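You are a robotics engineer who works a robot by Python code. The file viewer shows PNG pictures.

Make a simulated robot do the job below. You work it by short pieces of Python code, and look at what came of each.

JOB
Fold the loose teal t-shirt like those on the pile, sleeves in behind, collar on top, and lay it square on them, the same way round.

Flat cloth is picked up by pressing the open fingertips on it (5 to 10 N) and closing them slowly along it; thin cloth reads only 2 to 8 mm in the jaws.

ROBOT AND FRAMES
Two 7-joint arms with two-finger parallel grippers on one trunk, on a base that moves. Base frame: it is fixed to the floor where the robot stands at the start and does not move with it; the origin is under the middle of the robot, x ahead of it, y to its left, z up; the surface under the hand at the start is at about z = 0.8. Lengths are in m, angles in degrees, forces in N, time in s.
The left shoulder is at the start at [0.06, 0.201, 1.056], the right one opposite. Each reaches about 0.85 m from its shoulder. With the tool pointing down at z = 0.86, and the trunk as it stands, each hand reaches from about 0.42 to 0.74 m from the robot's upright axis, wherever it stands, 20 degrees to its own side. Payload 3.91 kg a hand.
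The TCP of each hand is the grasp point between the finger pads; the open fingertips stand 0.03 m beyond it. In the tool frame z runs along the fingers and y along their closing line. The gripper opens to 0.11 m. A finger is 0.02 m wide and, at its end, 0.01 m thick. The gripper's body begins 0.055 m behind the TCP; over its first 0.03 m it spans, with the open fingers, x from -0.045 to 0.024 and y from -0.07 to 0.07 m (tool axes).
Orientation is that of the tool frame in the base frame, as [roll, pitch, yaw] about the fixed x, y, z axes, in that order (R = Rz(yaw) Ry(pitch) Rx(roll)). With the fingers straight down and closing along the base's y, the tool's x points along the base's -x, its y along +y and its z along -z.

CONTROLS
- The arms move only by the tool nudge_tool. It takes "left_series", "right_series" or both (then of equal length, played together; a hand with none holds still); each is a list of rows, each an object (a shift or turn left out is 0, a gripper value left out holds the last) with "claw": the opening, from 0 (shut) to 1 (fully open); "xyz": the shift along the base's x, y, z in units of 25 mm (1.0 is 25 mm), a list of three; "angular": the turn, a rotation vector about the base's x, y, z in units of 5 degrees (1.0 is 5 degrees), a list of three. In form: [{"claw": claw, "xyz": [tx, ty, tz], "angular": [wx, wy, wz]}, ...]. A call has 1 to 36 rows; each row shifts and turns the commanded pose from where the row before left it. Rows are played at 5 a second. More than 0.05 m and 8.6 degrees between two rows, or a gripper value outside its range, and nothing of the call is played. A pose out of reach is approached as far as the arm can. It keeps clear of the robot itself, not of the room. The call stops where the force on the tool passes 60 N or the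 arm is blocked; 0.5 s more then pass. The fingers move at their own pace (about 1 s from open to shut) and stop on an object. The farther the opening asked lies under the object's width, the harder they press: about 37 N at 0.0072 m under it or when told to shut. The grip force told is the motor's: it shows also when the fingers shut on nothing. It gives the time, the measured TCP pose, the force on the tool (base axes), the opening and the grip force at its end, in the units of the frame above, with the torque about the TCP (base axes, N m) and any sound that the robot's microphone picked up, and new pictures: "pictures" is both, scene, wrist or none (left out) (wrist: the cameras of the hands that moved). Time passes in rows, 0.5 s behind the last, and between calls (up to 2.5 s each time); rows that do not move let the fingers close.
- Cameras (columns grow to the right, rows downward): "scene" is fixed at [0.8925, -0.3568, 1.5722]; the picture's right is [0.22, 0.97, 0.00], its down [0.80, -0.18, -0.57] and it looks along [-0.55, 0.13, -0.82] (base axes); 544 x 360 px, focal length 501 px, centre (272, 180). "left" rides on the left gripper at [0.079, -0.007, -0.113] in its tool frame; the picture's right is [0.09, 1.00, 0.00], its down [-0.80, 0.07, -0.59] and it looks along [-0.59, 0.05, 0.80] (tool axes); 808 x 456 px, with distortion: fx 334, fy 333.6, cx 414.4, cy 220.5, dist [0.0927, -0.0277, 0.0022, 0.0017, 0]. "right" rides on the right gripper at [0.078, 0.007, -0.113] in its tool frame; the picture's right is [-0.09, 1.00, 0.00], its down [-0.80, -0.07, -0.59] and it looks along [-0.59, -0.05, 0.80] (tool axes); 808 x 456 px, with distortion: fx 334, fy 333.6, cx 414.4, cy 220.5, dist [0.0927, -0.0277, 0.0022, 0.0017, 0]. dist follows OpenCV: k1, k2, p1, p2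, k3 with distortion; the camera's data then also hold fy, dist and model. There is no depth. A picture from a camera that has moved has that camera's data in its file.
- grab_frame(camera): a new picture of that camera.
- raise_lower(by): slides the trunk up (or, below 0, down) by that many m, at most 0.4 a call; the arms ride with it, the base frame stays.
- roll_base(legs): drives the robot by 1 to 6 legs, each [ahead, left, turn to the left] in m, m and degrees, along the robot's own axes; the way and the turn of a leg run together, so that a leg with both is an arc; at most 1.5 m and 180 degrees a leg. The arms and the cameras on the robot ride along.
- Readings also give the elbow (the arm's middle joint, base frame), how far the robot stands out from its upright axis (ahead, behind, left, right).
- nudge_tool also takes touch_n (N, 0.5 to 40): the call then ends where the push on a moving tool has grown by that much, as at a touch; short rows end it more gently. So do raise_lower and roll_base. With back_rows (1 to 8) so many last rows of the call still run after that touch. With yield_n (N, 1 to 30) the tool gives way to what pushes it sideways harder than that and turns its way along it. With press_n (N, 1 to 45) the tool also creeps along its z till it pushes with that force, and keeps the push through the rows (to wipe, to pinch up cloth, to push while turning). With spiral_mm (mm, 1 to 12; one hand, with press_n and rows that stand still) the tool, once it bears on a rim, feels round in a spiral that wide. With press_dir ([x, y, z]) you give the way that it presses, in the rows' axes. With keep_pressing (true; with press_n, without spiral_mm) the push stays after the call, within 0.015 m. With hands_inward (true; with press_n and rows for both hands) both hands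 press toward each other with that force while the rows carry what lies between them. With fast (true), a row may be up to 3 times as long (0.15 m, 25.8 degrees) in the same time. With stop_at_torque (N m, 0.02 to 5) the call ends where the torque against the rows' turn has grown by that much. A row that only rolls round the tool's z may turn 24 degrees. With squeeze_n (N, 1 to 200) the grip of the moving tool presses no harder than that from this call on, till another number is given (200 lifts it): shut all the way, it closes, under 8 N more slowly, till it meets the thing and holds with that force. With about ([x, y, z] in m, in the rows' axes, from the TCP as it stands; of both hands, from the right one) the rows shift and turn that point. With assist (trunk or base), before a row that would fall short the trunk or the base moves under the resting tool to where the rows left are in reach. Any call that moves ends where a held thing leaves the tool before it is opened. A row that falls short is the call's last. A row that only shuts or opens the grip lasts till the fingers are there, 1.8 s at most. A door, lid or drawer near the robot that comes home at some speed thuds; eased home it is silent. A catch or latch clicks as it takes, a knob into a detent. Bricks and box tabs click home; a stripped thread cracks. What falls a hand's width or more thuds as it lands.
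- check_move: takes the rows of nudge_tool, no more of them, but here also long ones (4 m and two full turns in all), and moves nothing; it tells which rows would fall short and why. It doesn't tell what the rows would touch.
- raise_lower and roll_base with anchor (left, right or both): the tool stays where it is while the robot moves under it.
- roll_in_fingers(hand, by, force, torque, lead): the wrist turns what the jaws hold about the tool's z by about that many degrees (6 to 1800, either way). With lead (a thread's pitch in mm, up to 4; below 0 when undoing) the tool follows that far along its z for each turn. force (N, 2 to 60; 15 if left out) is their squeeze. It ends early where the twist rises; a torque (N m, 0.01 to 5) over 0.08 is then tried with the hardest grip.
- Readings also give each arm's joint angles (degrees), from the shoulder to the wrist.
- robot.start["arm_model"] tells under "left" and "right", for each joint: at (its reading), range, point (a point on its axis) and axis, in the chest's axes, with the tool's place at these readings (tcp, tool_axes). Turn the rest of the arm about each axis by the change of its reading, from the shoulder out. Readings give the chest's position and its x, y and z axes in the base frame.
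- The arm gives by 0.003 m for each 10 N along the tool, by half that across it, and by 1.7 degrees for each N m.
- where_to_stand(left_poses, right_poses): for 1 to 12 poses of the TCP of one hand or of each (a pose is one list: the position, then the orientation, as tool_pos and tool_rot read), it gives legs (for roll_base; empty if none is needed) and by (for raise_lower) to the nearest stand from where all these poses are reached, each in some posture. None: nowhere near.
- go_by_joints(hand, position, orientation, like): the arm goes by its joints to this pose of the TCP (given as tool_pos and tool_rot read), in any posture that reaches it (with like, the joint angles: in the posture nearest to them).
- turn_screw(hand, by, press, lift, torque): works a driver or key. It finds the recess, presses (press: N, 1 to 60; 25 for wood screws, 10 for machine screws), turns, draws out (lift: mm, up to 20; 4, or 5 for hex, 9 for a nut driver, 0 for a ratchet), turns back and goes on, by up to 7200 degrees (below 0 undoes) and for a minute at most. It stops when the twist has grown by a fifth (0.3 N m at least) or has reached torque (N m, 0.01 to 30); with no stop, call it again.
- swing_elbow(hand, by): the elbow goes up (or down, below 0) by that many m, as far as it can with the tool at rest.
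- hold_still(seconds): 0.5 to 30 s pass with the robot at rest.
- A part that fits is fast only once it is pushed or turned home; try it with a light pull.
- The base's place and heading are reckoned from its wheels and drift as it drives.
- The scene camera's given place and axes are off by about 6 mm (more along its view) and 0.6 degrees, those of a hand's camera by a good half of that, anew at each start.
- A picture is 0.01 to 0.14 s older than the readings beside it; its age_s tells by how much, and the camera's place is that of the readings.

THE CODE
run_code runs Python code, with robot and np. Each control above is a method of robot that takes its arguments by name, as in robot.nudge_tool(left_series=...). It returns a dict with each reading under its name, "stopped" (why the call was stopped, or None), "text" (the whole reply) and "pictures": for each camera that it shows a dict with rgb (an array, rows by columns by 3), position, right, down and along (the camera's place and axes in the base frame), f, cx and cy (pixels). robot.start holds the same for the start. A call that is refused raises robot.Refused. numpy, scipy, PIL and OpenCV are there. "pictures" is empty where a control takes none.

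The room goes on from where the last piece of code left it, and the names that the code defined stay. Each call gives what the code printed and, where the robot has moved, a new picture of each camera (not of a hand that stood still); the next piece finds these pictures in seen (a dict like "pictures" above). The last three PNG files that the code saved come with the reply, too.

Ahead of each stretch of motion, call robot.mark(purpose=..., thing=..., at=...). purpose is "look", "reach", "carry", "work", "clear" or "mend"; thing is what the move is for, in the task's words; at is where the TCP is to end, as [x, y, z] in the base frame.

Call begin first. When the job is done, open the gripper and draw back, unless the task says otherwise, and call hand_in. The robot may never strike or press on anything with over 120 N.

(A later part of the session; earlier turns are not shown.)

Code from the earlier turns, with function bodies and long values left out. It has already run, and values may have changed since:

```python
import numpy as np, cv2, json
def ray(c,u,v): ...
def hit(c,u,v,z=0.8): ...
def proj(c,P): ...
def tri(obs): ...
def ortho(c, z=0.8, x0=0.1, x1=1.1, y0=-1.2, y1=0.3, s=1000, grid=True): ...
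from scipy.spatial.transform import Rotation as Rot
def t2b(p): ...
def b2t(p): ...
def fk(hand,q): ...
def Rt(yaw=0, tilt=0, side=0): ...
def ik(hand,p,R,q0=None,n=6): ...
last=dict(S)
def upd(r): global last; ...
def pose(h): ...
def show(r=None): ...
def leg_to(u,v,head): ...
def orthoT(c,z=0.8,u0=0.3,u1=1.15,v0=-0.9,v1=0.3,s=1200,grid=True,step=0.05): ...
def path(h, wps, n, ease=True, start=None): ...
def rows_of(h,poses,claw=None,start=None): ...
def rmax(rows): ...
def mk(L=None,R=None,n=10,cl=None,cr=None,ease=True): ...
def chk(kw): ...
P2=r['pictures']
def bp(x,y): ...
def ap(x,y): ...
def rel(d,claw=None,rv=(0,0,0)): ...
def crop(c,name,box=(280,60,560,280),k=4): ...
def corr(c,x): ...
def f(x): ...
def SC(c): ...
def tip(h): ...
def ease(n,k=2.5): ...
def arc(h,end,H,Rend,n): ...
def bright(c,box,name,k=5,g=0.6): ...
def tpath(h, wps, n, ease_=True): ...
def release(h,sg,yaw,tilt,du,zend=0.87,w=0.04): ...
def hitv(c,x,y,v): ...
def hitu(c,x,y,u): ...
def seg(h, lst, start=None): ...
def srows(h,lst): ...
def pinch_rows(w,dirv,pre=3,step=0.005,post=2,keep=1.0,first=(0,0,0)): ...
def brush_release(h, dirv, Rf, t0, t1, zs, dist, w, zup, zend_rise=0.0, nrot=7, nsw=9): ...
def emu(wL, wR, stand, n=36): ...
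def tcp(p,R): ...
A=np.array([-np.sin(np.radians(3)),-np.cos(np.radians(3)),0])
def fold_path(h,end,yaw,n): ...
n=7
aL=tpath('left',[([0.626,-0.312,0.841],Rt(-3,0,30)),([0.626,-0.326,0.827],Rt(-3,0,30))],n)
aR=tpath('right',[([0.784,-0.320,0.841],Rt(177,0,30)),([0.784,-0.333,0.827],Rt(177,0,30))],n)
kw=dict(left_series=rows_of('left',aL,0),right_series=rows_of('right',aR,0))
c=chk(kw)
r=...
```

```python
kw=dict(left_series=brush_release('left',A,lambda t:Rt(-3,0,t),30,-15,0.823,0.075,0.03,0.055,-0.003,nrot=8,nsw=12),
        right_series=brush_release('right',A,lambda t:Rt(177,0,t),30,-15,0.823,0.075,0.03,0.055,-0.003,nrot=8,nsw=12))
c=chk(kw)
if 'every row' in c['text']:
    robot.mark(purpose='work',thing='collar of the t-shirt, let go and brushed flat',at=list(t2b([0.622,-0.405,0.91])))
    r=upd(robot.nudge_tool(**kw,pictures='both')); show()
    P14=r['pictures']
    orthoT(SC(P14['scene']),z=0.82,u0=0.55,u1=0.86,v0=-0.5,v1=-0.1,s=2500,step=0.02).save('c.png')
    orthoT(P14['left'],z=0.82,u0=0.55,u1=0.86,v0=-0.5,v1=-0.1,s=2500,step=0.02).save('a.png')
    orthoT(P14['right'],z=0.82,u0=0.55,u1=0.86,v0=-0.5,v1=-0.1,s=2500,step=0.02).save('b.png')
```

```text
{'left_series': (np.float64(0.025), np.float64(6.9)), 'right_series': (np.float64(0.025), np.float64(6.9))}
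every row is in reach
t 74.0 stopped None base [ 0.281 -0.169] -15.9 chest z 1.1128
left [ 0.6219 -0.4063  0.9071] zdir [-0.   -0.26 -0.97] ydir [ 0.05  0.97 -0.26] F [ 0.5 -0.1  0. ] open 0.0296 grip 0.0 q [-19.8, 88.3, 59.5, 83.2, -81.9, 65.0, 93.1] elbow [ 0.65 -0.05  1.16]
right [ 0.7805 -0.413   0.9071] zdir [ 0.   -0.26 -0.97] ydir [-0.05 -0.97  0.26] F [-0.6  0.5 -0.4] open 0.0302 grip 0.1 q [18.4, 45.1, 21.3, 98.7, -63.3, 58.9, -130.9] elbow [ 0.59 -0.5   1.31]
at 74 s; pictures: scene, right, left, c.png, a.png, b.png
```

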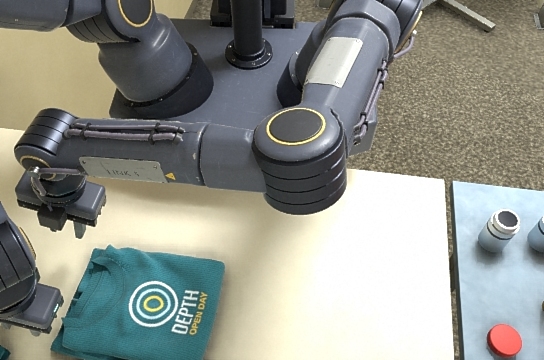

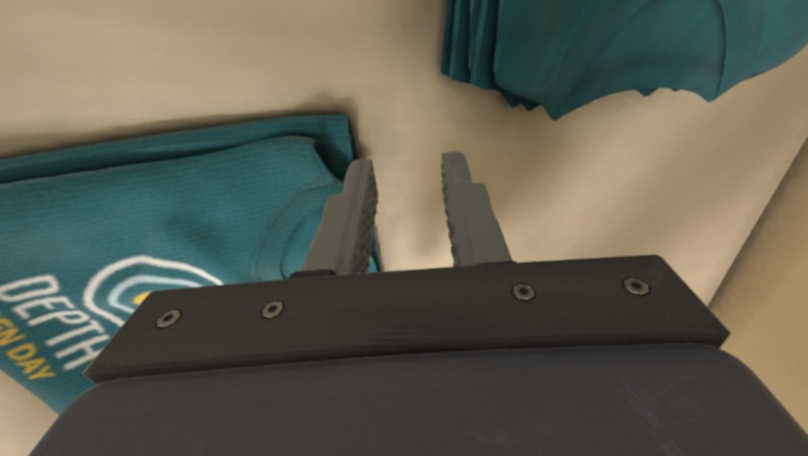

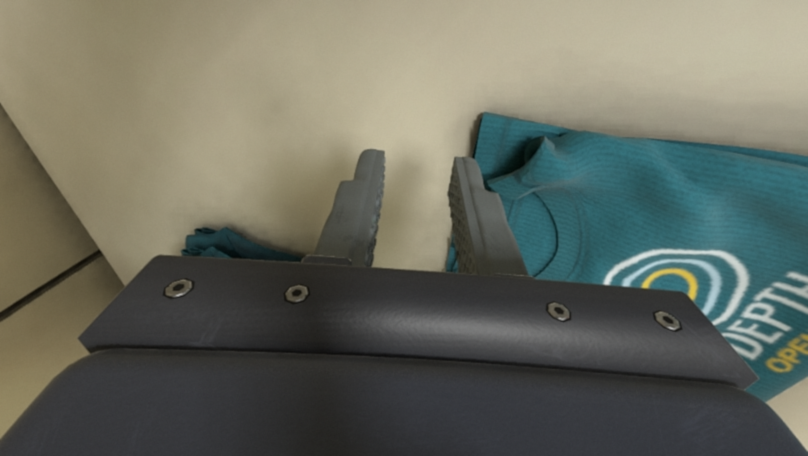

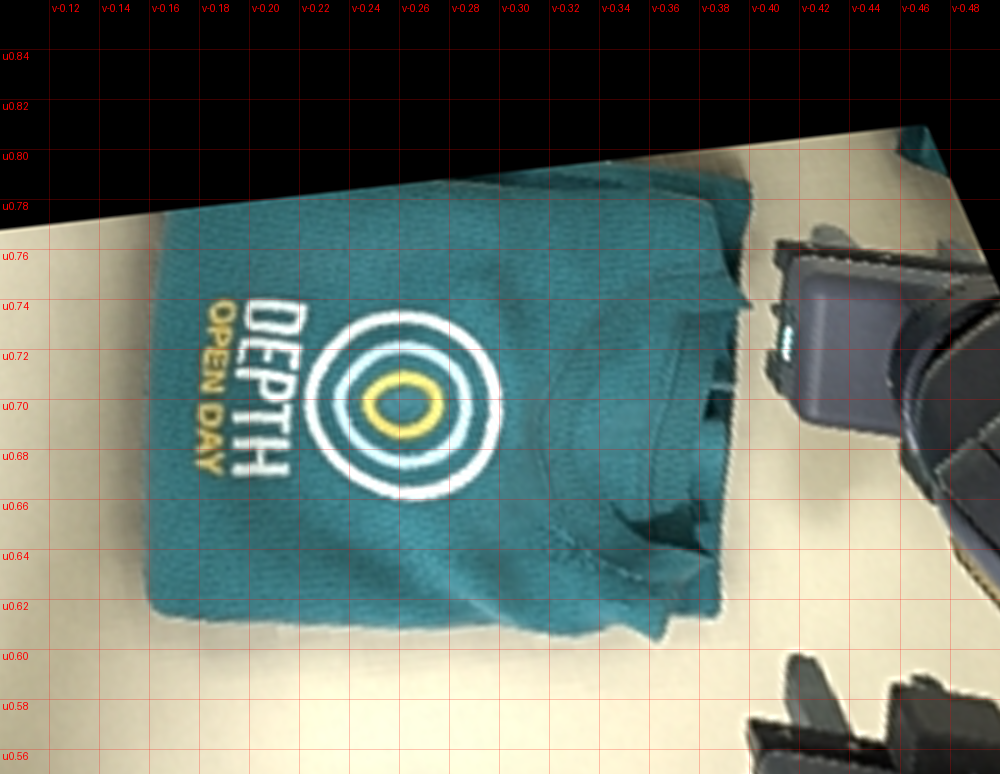

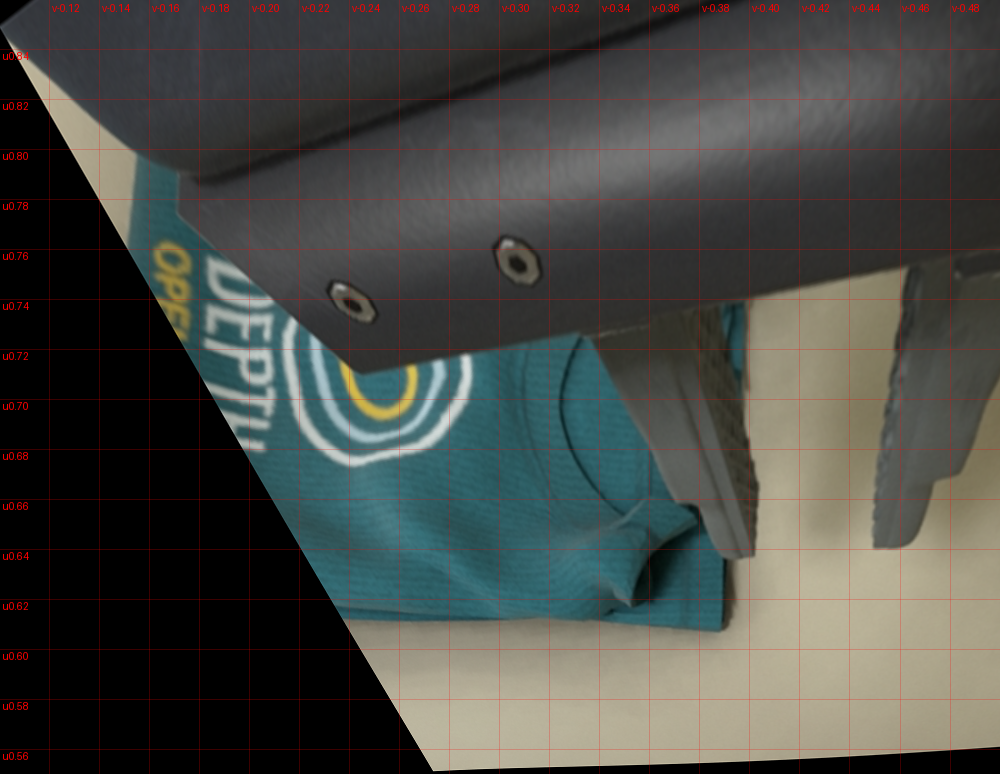

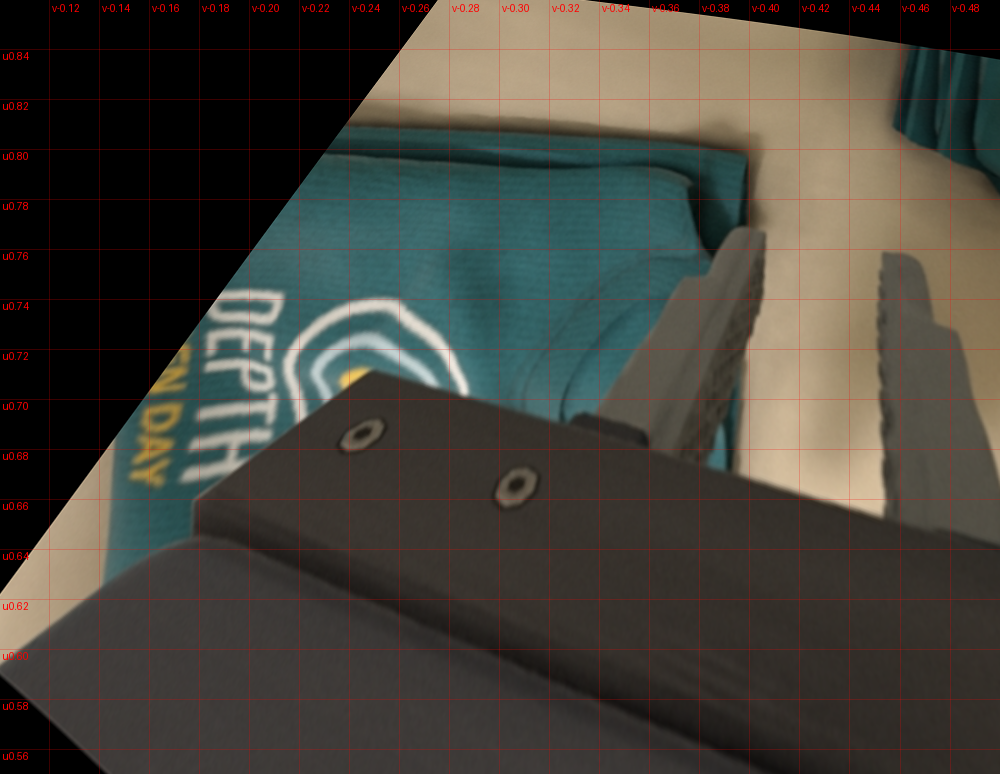

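```python
bright(P14['left'],(430,80,808,400),'a.png',4,0.8)
bright(P14['right'],(0,80,400,420),'b.png',3,0.8)
bright(P14['scene'],(40,235,240,360),'c.png',7,0.8)
s=SC(P14['scene'])
for n,o in [('logo centre',[(s,154,303),(P14['left'],668,281)]),('near corner',[(s,95,249),(P14['left'],546,137)]),('near hem',[(s,91,251),(P14['left'],483,112)]),('far corner',[(s,64,342),(P14['right'],313,140)]),('far hem',[(s,52,349),(P14['right'],349,116)]),('neck',[(P14['right'],281,268),(P14['left'],558,240)])]:
    P,e=tri(o); print(n,b2t(P).round(3),np.round(e,4))
```

```text
logo centre [ 0.7   -0.258  0.826] [0.0001 0.0001]
near corner [ 0.618 -0.364  0.841] [0.0127 0.0127]
near hem [ 0.613 -0.392  0.809] [0.0037 0.0037]
far corner [ 0.782 -0.377  0.826] [0.0067 0.0067]
far hem [ 0.789 -0.401  0.809] [0.0045 0.0045]
neck [ 0.694 -0.323  0.811] [0. 0.]
at 74 s; pictures: a.png, b.png, c.png
```

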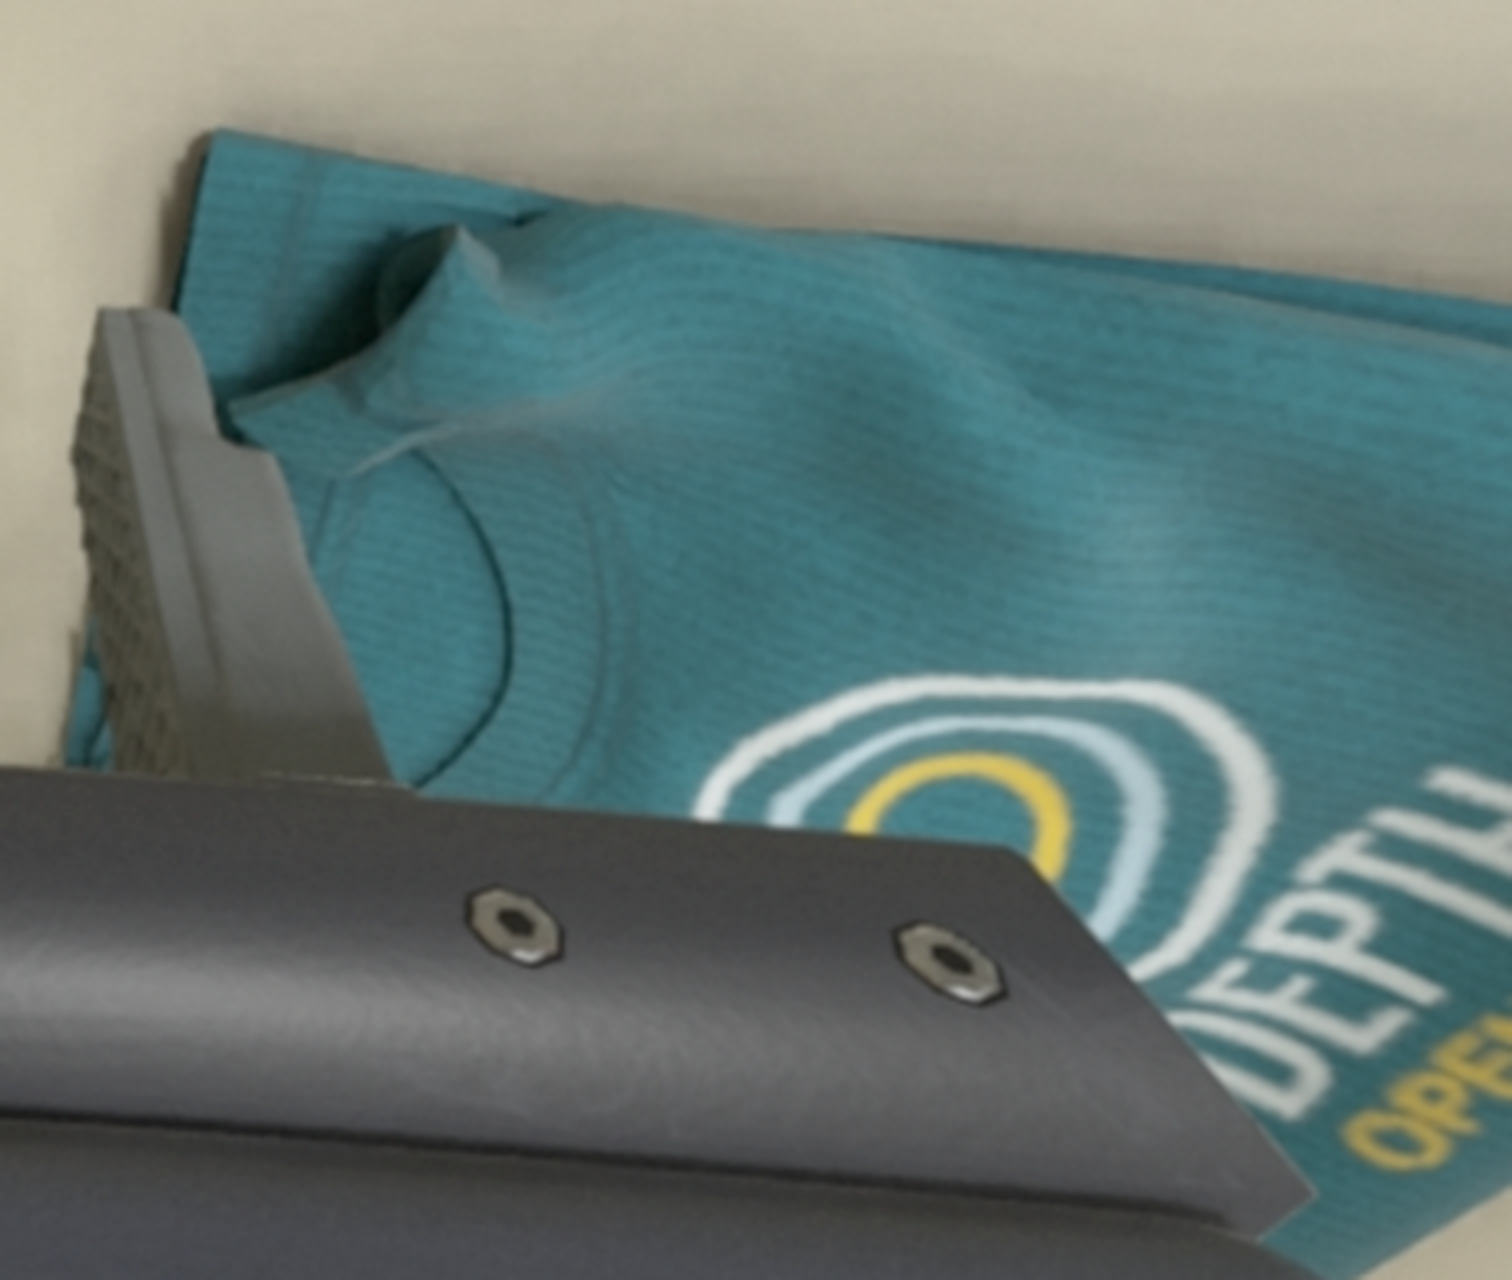

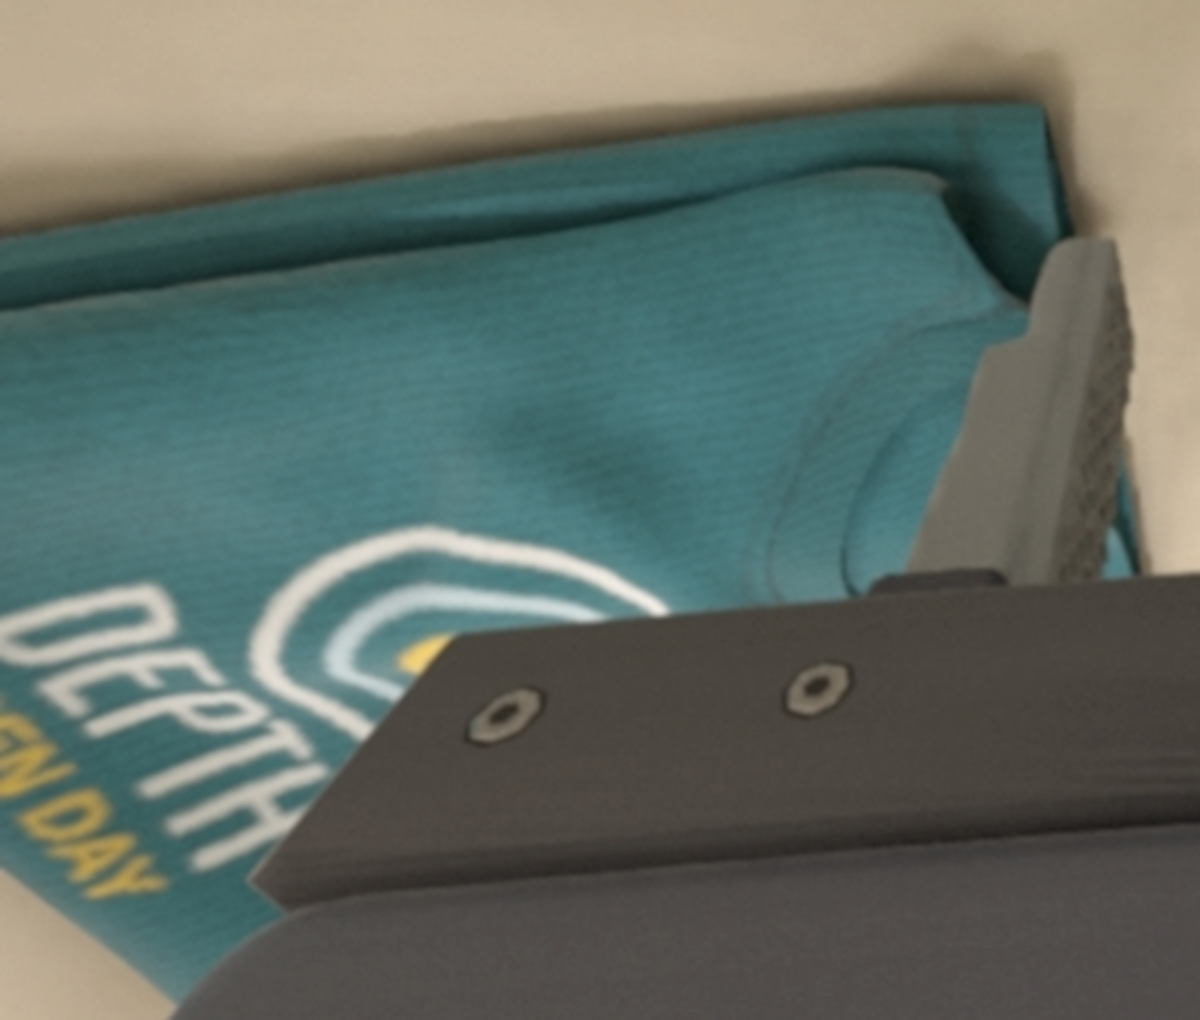

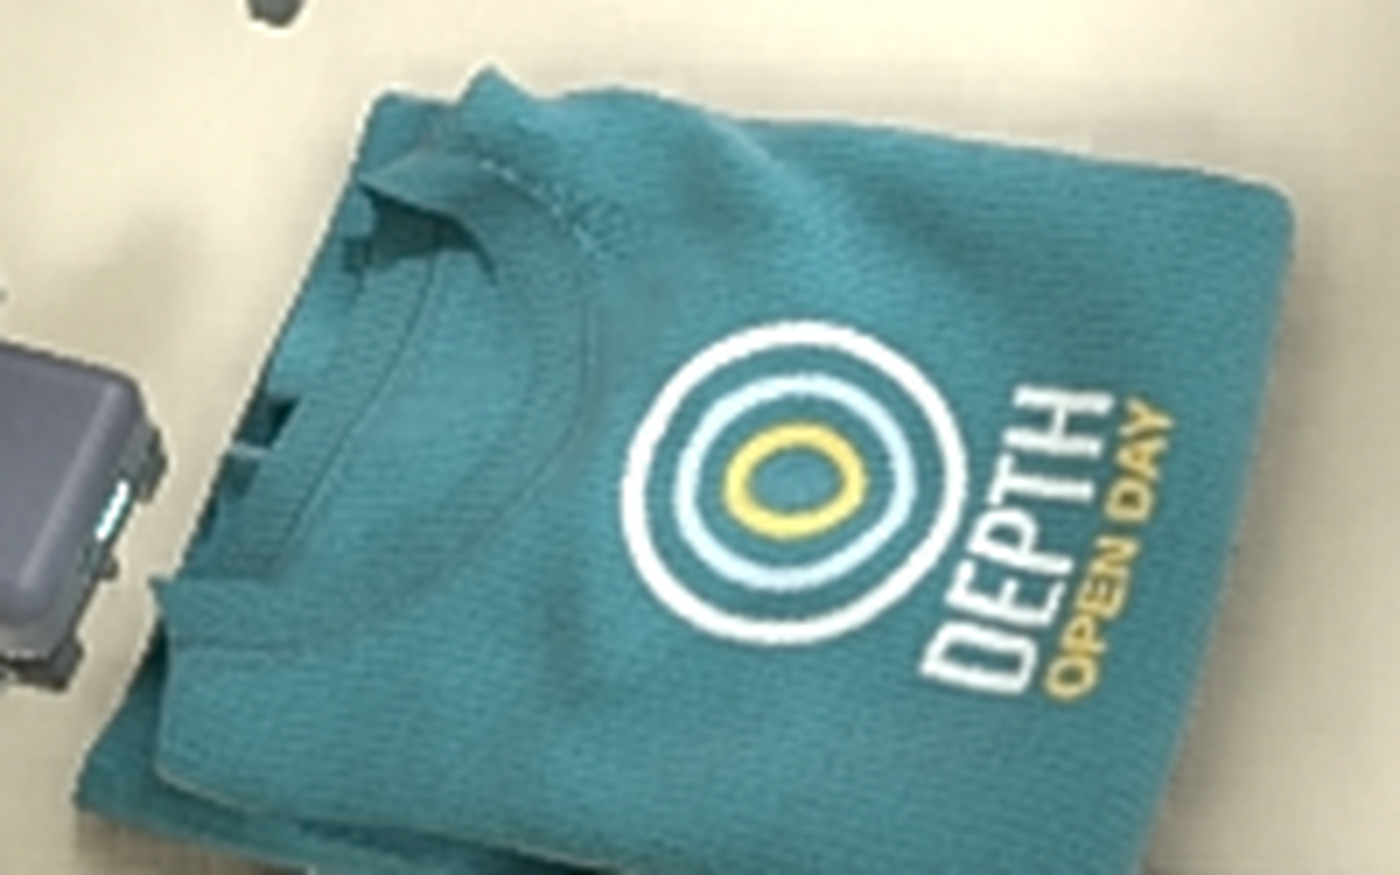

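```python
for n,p in [('tip L',(555,120)),('tip R',(711,101)),('shoulder L',(497,84))]:
    print(n,b2t(hit(P14['right'],*p,0.857)).round(3))
print('tri tip L',b2t(tri([(P14['right'],555,120),(P2['right'],*bp(818,337))])[0]).round(3),'tip R',b2t(tri([(P14['right'],711,101),(P2['right'],*bp(462,332))])[0]).round(3))
def pair(mid,ang,tilt=0,half=0.075):
    # mid: point between the fingertips of both hands; ang: direction (deg from +u) from collar to fold end; tilt: fingers toward the fold end
    Q=Rot.from_euler('z',ang,degrees=True).as_matrix()
    lat=Q@np.array([0,1.,0]); Ry=Rot.from_euler('y',-tilt,degrees=True).as_matrix()
    return (np.array(mid)+half*lat,Q@Ry@Rt(-90)),(np.array(mid)-half*lat,Q@Ry@Rt(90))
keys=[([0.703,-0.33,0.86],86.5,0),([0.703,-0.32,0.81],86.5,0),([0.71,-0.31,1.0],80,0),([0.78,-0.42,1.05],40,10),([0.98,-0.60,1.04],-7,30),([0.85,-0.585,0.872],-7,0)]
wL=[tcp(*pair(*k)[0]) for k in keys]; wR=[tcp(*pair(*k)[1]) for k in keys]
def simik(h,ws,stand,zc,q=None,pre=None):
    q=np.array(last[h+'_joint angles'] if q is None else q,float); Q=Rot.from_euler('z',stand[2],degrees=True).as_matrix(); c=np.array([stand[0]-0.002,stand[1],zc]); res=[]
    p,R,_=fk(h,q); cur=(p,R)
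    for P,Rr in ws:
        tgt=(Q.T@(P-c),Q.T@Rr); vmin=9
        for pp,RR_ in path(h,[tgt],25,False,start=cur):
            for it in range(2):
                p,R,pts=fk(h,q); e=np.r_[pp-p,Rot.from_matrix(RR_@R.T).as_rotvec()]
                J=np.zeros((6,7))
                for j in range(7):
                    d=q.copy(); d[j]+=0.01; p2,R2,_=fk(h,d); J[:,j]=np.r_[p2-p,Rot.from_matrix(R2@R.T).as_rotvec()]/np.radians(0.01)
                q=q+np.degrees(J.T@np.linalg.solve(J@J.T+1e-5*np.eye(6),e))
            el=c+Q@fk(h,q)[2][3]; vmin=min(vmin,el[1])
        cur=tgt; res.append((q.round(0).tolist(),el.round(2).tolist(),round(float(vmin),2)))
    return res
for stand in [(0.29,-0.32,-15),(0.29,-0.35,-10)]:
    print(stand,emu(wL,wR,stand))
    for h,w in (('left',wL),('right',wR)):
        for x in simik(h,w,stand,1.113): print('  ',h,x)
```

```text
tip L [ 0.78  -0.509  0.857]
tip R [ 0.767 -0.61   0.857]
shoulder L [ 0.807 -0.474  0.857]
tri tip L [ 0.773 -0.519  0.843] tip R [ 0.759 -0.626  0.844]
(0.29, -0.32, -15) every row is in reach
   left ([23.0, 62.0, 54.0, 126.0, -83.0, 66.0, 102.0], [0.7, -0.05, 1.22], -0.31)
   left ([24.0, 67.0, 46.0, 126.0, -93.0, 62.0, 105.0], [0.71, -0.05, 1.19], -0.05)
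   left ([33.0, 42.0, 76.0, 123.0, -57.0, 77.0, 79.0], [0.63, 0.01, 1.31], -0.05)
   left ([15.0, 52.0, 71.0, 98.0, -67.0, 95.0, 36.0], [0.68, -0.08, 1.28], -0.08)
   left ([-11.0, 77.0, 59.0, 37.0, -95.0, 77.0, -39.0], [0.7, -0.25, 1.21], -0.25)
   left ([-2.0, 88.0, 62.0, 49.0, -83.0, 86.0, -33.0], [0.72, -0.23, 1.13], -0.25)
   right ([-16.0, 75.0, 34.0, 73.0, -57.0, 65.0, -123.0], [0.61, -0.56, 1.23], -0.73)
   right ([-16.0, 81.0, 31.0, 71.0, -60.0, 61.0, -122.0], [0.62, -0.55, 1.2], -0.56)
   right ([-21.0, 64.0, 39.0, 66.0, -49.0, 80.0, -121.0], [0.58, -0.55, 1.29], -0.56)
   right ([-3.0, 50.0, 36.0, 70.0, -42.0, 72.0, -101.0], [0.53, -0.65, 1.32], -0.65)
   right ([4.0, 57.0, 25.0, 49.0, -47.0, 54.0, -77.0], [0.55, -0.68, 1.28], -0.68)
   right ([9.0, 64.0, 21.0, 60.0, -43.0, 66.0, -76.0], [0.56, -0.7, 1.24], -0.7)
(0.29, -0.35, -10) every row is in reach
   left ([23.0, 62.0, 54.0, 126.0, -83.0, 66.0, 97.0], [0.68, -0.05, 1.22], -0.31)
   left ([25.0, 68.0, 47.0, 125.0, -93.0, 62.0, 99.0], [0.69, -0.05, 1.19], -0.05)
   left ([33.0, 43.0, 76.0, 122.0, -57.0, 77.0, 74.0], [0.61, 0.01, 1.3], -0.04)
   left ([13.0, 53.0, 71.0, 98.0, -68.0, 95.0, 32.0], [0.66, -0.08, 1.28], -0.08)
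   left ([-13.0, 78.0, 60.0, 36.0, -95.0, 77.0, -42.0], [0.69, -0.26, 1.21], -0.26)
   left ([-4.0, 89.0, 62.0, 49.0, -83.0, 86.0, -36.0], [0.71, -0.24, 1.13], -0.26)
   right ([-14.0, 73.0, 33.0, 74.0, -57.0, 64.0, -119.0], [0.63, -0.57, 1.23], -0.74)
   right ([-15.0, 79.0, 30.0, 72.0, -59.0, 60.0, -118.0], [0.64, -0.55, 1.2], -0.57)
   right ([-19.0, 63.0, 38.0, 67.0, -49.0, 79.0, -117.0], [0.6, -0.57, 1.29], -0.57)
   right ([-1.0, 47.0, 35.0, 75.0, -42.0, 70.0, -97.0], [0.54, -0.67, 1.33], -0.67)
   right ([7.0, 51.0, 22.0, 58.0, -47.0, 50.0, -71.0], [0.55, -0.7, 1.3], -0.7)
   right ([11.0, 60.0, 19.0, 68.0, -43.0, 62.0, -71.0], [0.57, -0.72, 1.26], -0.72)
at 74 s; pictures: scene
```

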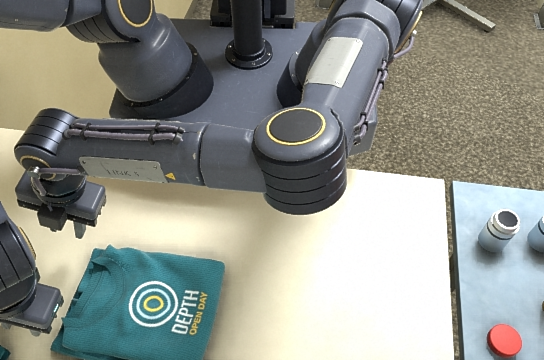

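```python
robot.mark(purpose='reach',thing='collar end of the folded t-shirt, all layers',at=list(t2b([0.628,-0.331,0.84])))
L=leg_to(0.29,-0.32,-35); print(L)
r=upd(robot.roll_base(legs=[L],anchor='both')); show(); print(last['stands out'])
```

```text
[0.02356270962135381, -0.14965624408477443, -19.1]
t 77.7 stopped None base [ 0.284 -0.324] -35.0 chest z 1.1138
left [ 0.6215 -0.4129  0.9068] zdir [-0.   -0.26 -0.97] ydir [ 0.05  0.96 -0.26] F [ 0.4 -0.1 -0.1] open 0.0296 grip 0.0 q [20.6, 65.6, 58.0, 124.2, -88.8, 56.7, 108.3] elbow [ 0.72 -0.08  1.21]
right [ 0.78   -0.4206  0.9073] zdir [-0.   -0.26 -0.97] ydir [-0.05 -0.96  0.26] F [ 0.1  0.7 -0.3] open 0.0302 grip 0.1 q [-16.2, 69.9, 28.2, 75.6, -61.8, 73.7, -123.5] elbow [ 0.6  -0.58  1.25]
[0.59, 0.29, 0.42, 0.29]
at 78 s; pictures: scene, right, left
```

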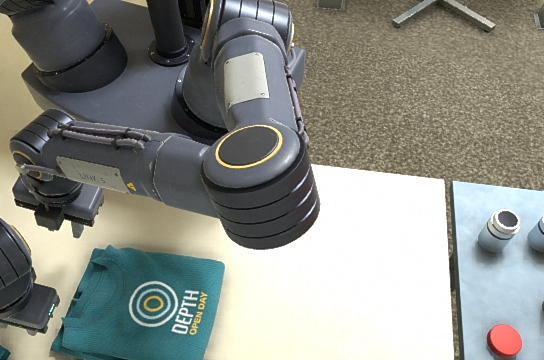

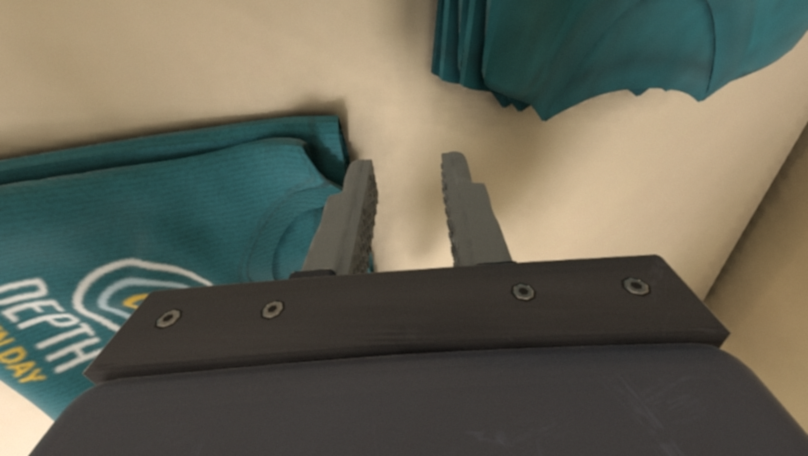

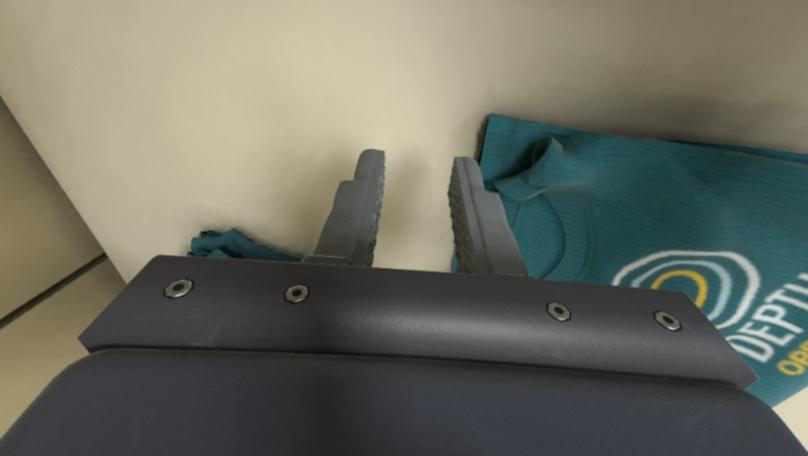

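```python
P15=dict(seen)
RL=Rt(-3.5);RR=Rt(176.5)
kw=mk(L=[([0.629,-0.322,0.888],RL)],R=[([0.779,-0.335,0.888],RR)],n=6,cl=0.055,cr=0.055)
c=chk(kw)
if 'every row' in c['text']:
    r=upd(robot.nudge_tool(**kw,pictures='both')); show()
    P16=r['pictures']
    orthoT(P16['left'],z=0.815,u0=0.57,u1=0.77,v0=-0.44,v1=-0.14,s=4000,step=0.02).save('a.png')
    orthoT(P16['right'],z=0.815,u0=0.65,u1=0.85,v0=-0.44,v1=-0.14,s=4000,step=0.02).save('b.png')
```

```text
{'left_series': (np.float64(0.024), np.float64(3.9)), 'right_series': (np.float64(0.022), np.float64(3.9))}
every row is in reach
t 79.9 stopped None base [ 0.284 -0.324] -35.0 chest z 1.1139
left [ 0.6285 -0.3239  0.8874] zdir [-0.  0. -1.] ydir [0.06 1.   0.  ] F [ 0.1 -0.1 -0.4] open 0.0545 grip 0.0 q [24.4, 60.3, 52.7, 127.7, -83.9, 64.3, 102.2] elbow [ 0.7  -0.05  1.23]
right [ 0.7781 -0.3365  0.8881] zdir [ 0.  0. -1.] ydir [-0.06 -1.   -0.  ] F [-0.1  0.2 -0.1] open 0.0551 grip 0.0 q [-16.4, 75.0, 33.7, 73.0, -57.7, 64.4, -122.2] elbow [ 0.61 -0.57  1.23]
at 80 s; pictures: scene, right, left, a.png, b.png
```

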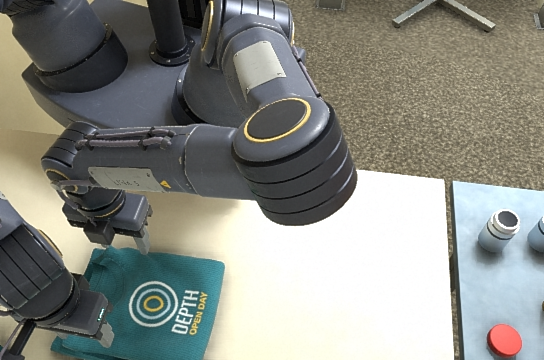

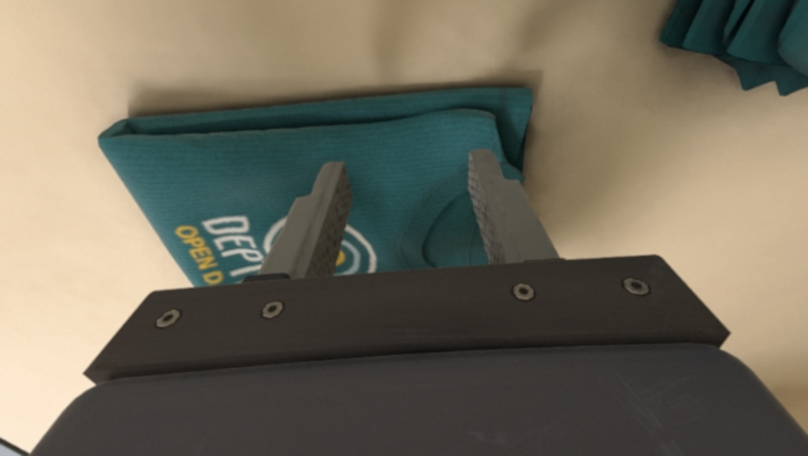

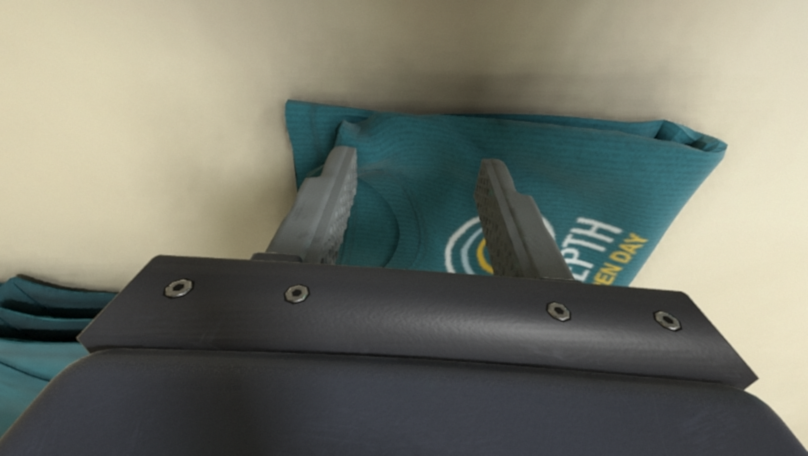

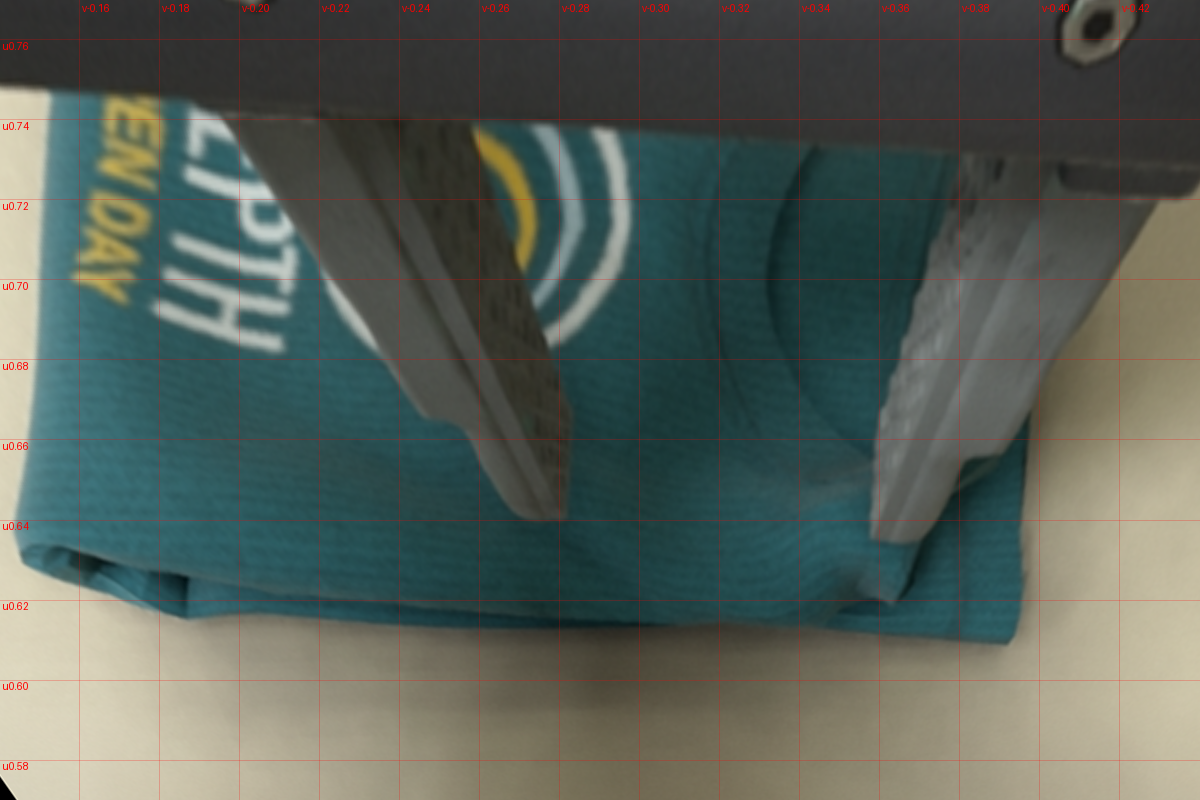

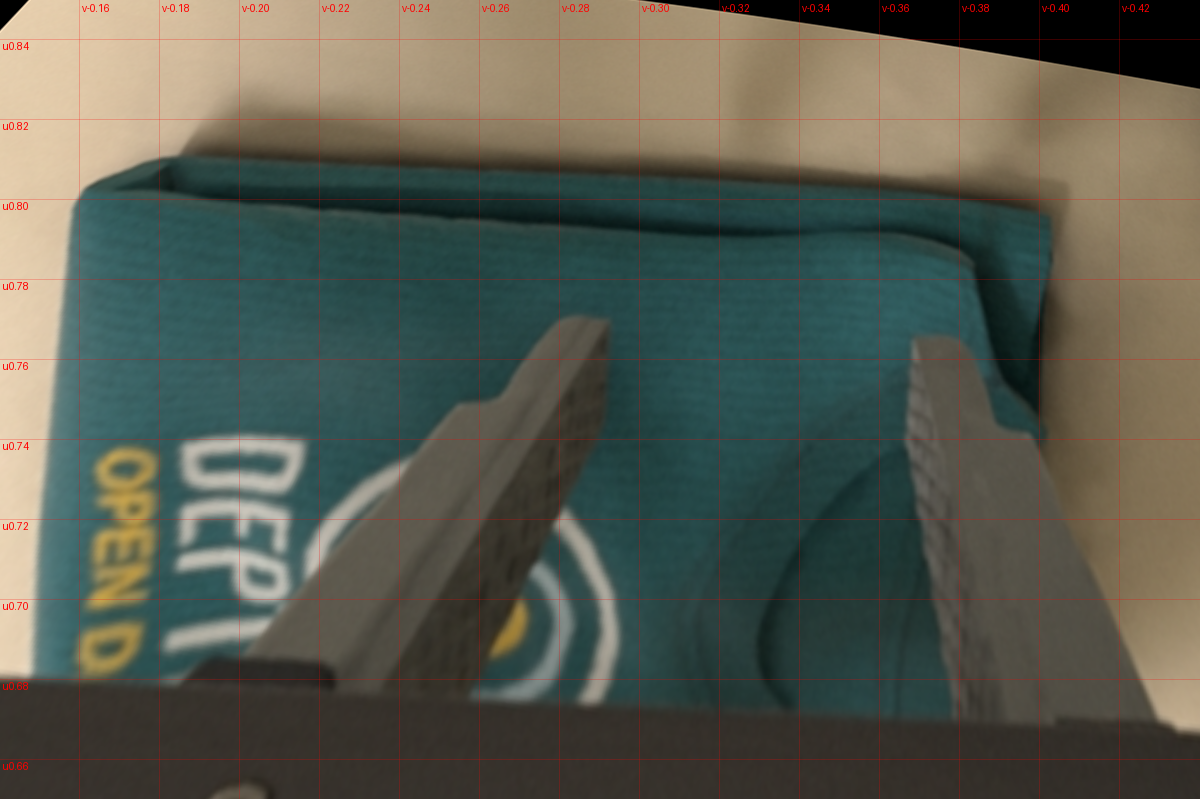

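```python
kw=mk(L=[([0.627,-0.325,0.868],RL),([0.626,-0.334,0.845],RL)],R=[([0.779,-0.342,0.868],RR),([0.779,-0.3465,0.845],RR)],n=6,cl=0.055,cr=0.055)
c=chk(kw)
if 'every row' in c['text']:
    r=upd(robot.nudge_tool(**kw,pictures='wrist')); show()
    crop(r['pictures']['left'],'a.png',(240,60,600,280),k=3);crop(r['pictures']['right'],'b.png',(240,60,600,280),k=3)
```

```text
{'left_series': (np.float64(0.011), np.float64(0.1)), 'right_series': (np.float64(0.011), np.float64(0.1))}
every row is in reach
t 81.5 stopped None base [ 0.284 -0.324] -35.0 chest z 1.1134
left [ 0.6259 -0.3341  0.8452] zdir [-0.   -0.01 -1.  ] ydir [ 0.07  1.   -0.01] F [0.2 0.3 0.7] open 0.0545 grip 0.1 q [22.7, 67.3, 47.0, 125.8, -92.5, 62.4, 106.0] elbow [ 0.72 -0.07  1.2 ]
right [ 0.7785 -0.347   0.8446] zdir [ 0.  0. -1.] ydir [-0.06 -1.   -0.  ] F [-0.1  0.6  0. ] open 0.0551 grip 0.1 q [-14.8, 78.6, 31.3, 73.0, -60.1, 60.2, -122.1] elbow [ 0.62 -0.57  1.2 ]
at 82 s; pictures: scene, right, left, a.png, b.png
```

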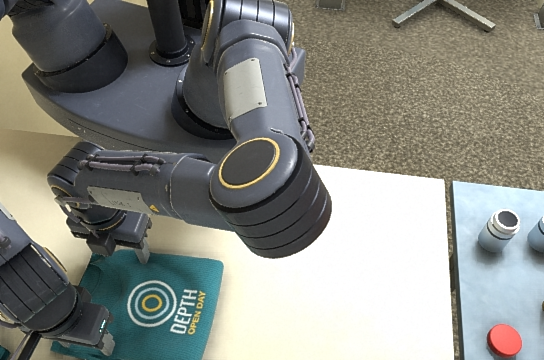

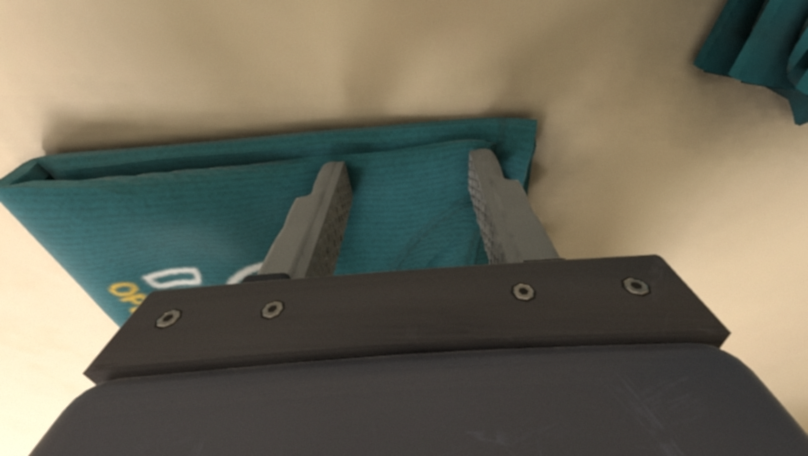

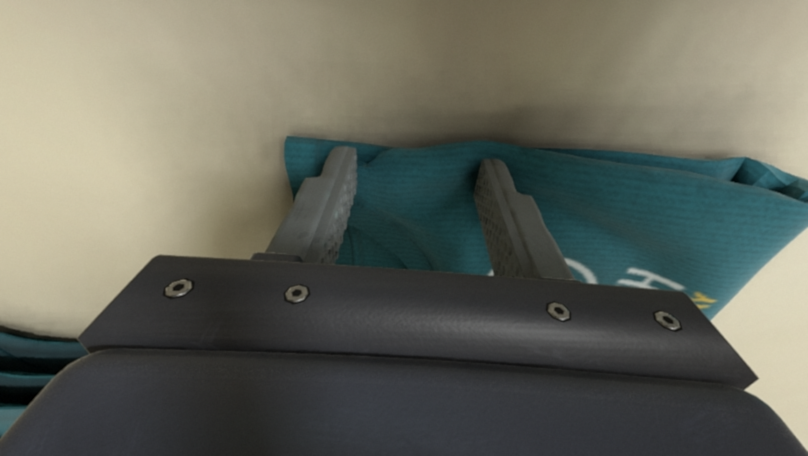

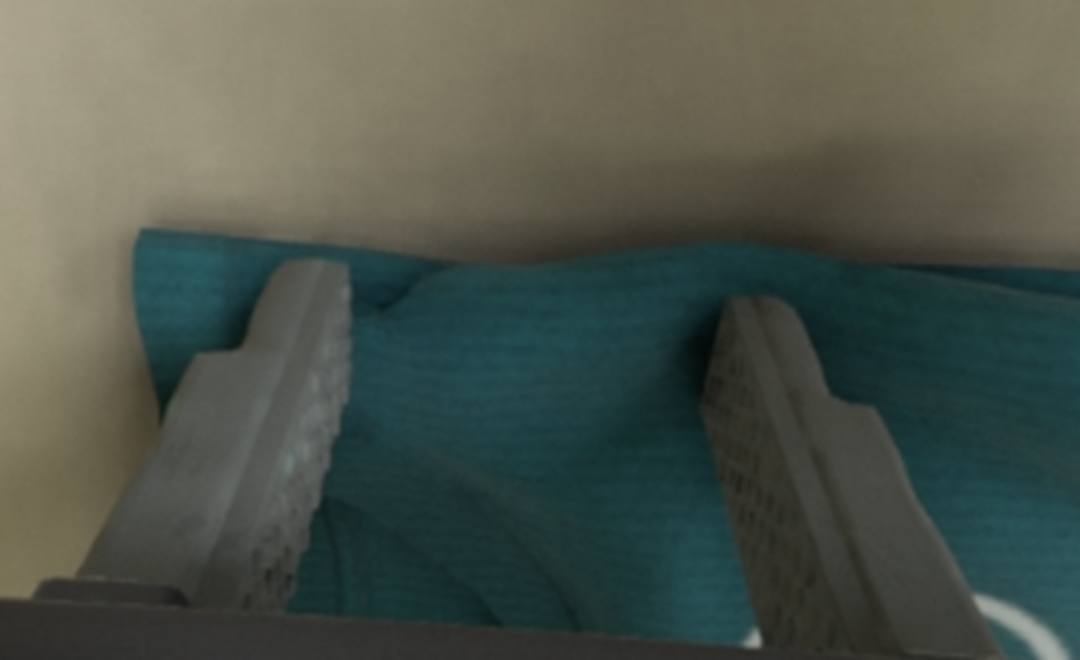

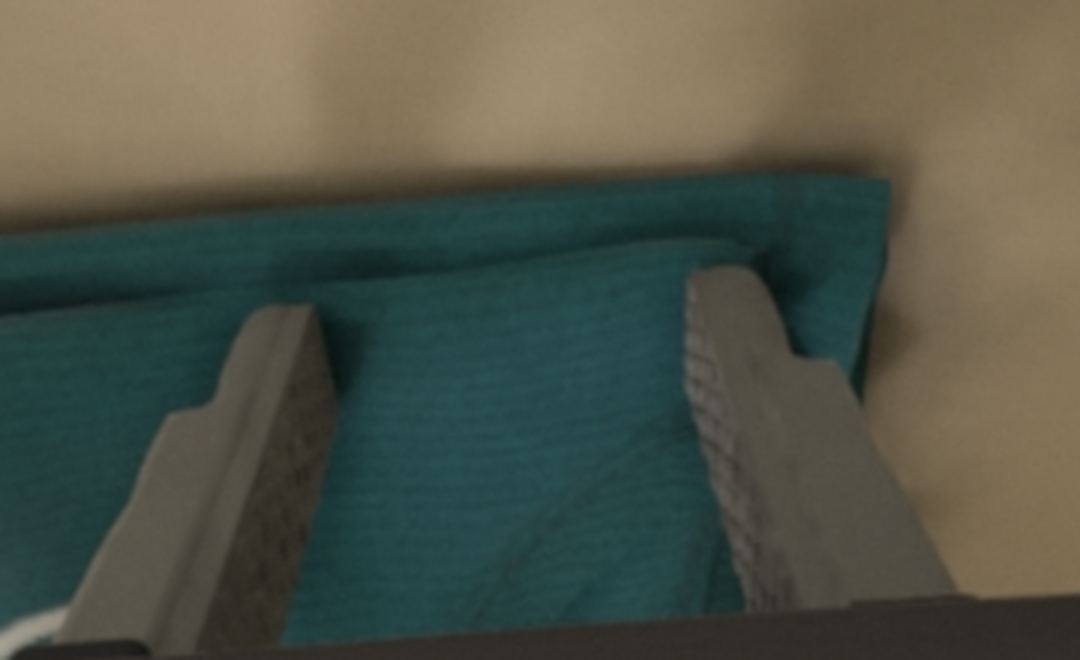

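```python
B=np.array([np.sin(np.radians(3.5)),np.cos(np.radians(3.5)),0])
r=upd(robot.nudge_tool(left_series=pinch_rows(0.055,B,pre=5,first=(0,0,-0.002),keep=0.9,post=4),right_series=pinch_rows(0.055,B,pre=5,first=(0,0,-0.003),keep=0.9,post=4),press_n=8,pictures='both')); show()
P17=r['pictures']
crop(r['pictures']['left'],'a.png',(240,60,600,280),k=3);crop(r['pictures']['right'],'b.png',(240,60,600,280),k=3)
```

```text
t 85.8 stopped None base [ 0.284 -0.324] -35.0 chest z 1.1134
left [ 0.6277 -0.3127  0.8392] zdir [ 0.01 -0.01 -1.  ] ydir [ 0.07  1.   -0.01] F [ 0.2 -2.   8.4] open 0.0084 grip 21.7 q [26.1, 65.7, 45.2, 128.1, -95.3, 60.3, 105.3] elbow [ 0.71 -0.05  1.2 ]
right [ 0.7803 -0.3248  0.8394] zdir [-0. -0. -1.] ydir [-0.06 -1.    0.  ] F [-0.  -1.4  6.4] open 0.009 grip 36.6 q [-17.6, 81.3, 31.3, 69.3, -59.5, 61.2, -121.8] elbow [ 0.62 -0.55  1.2 ]
at 86 s; pictures: scene, right, left, a.png, b.png
```

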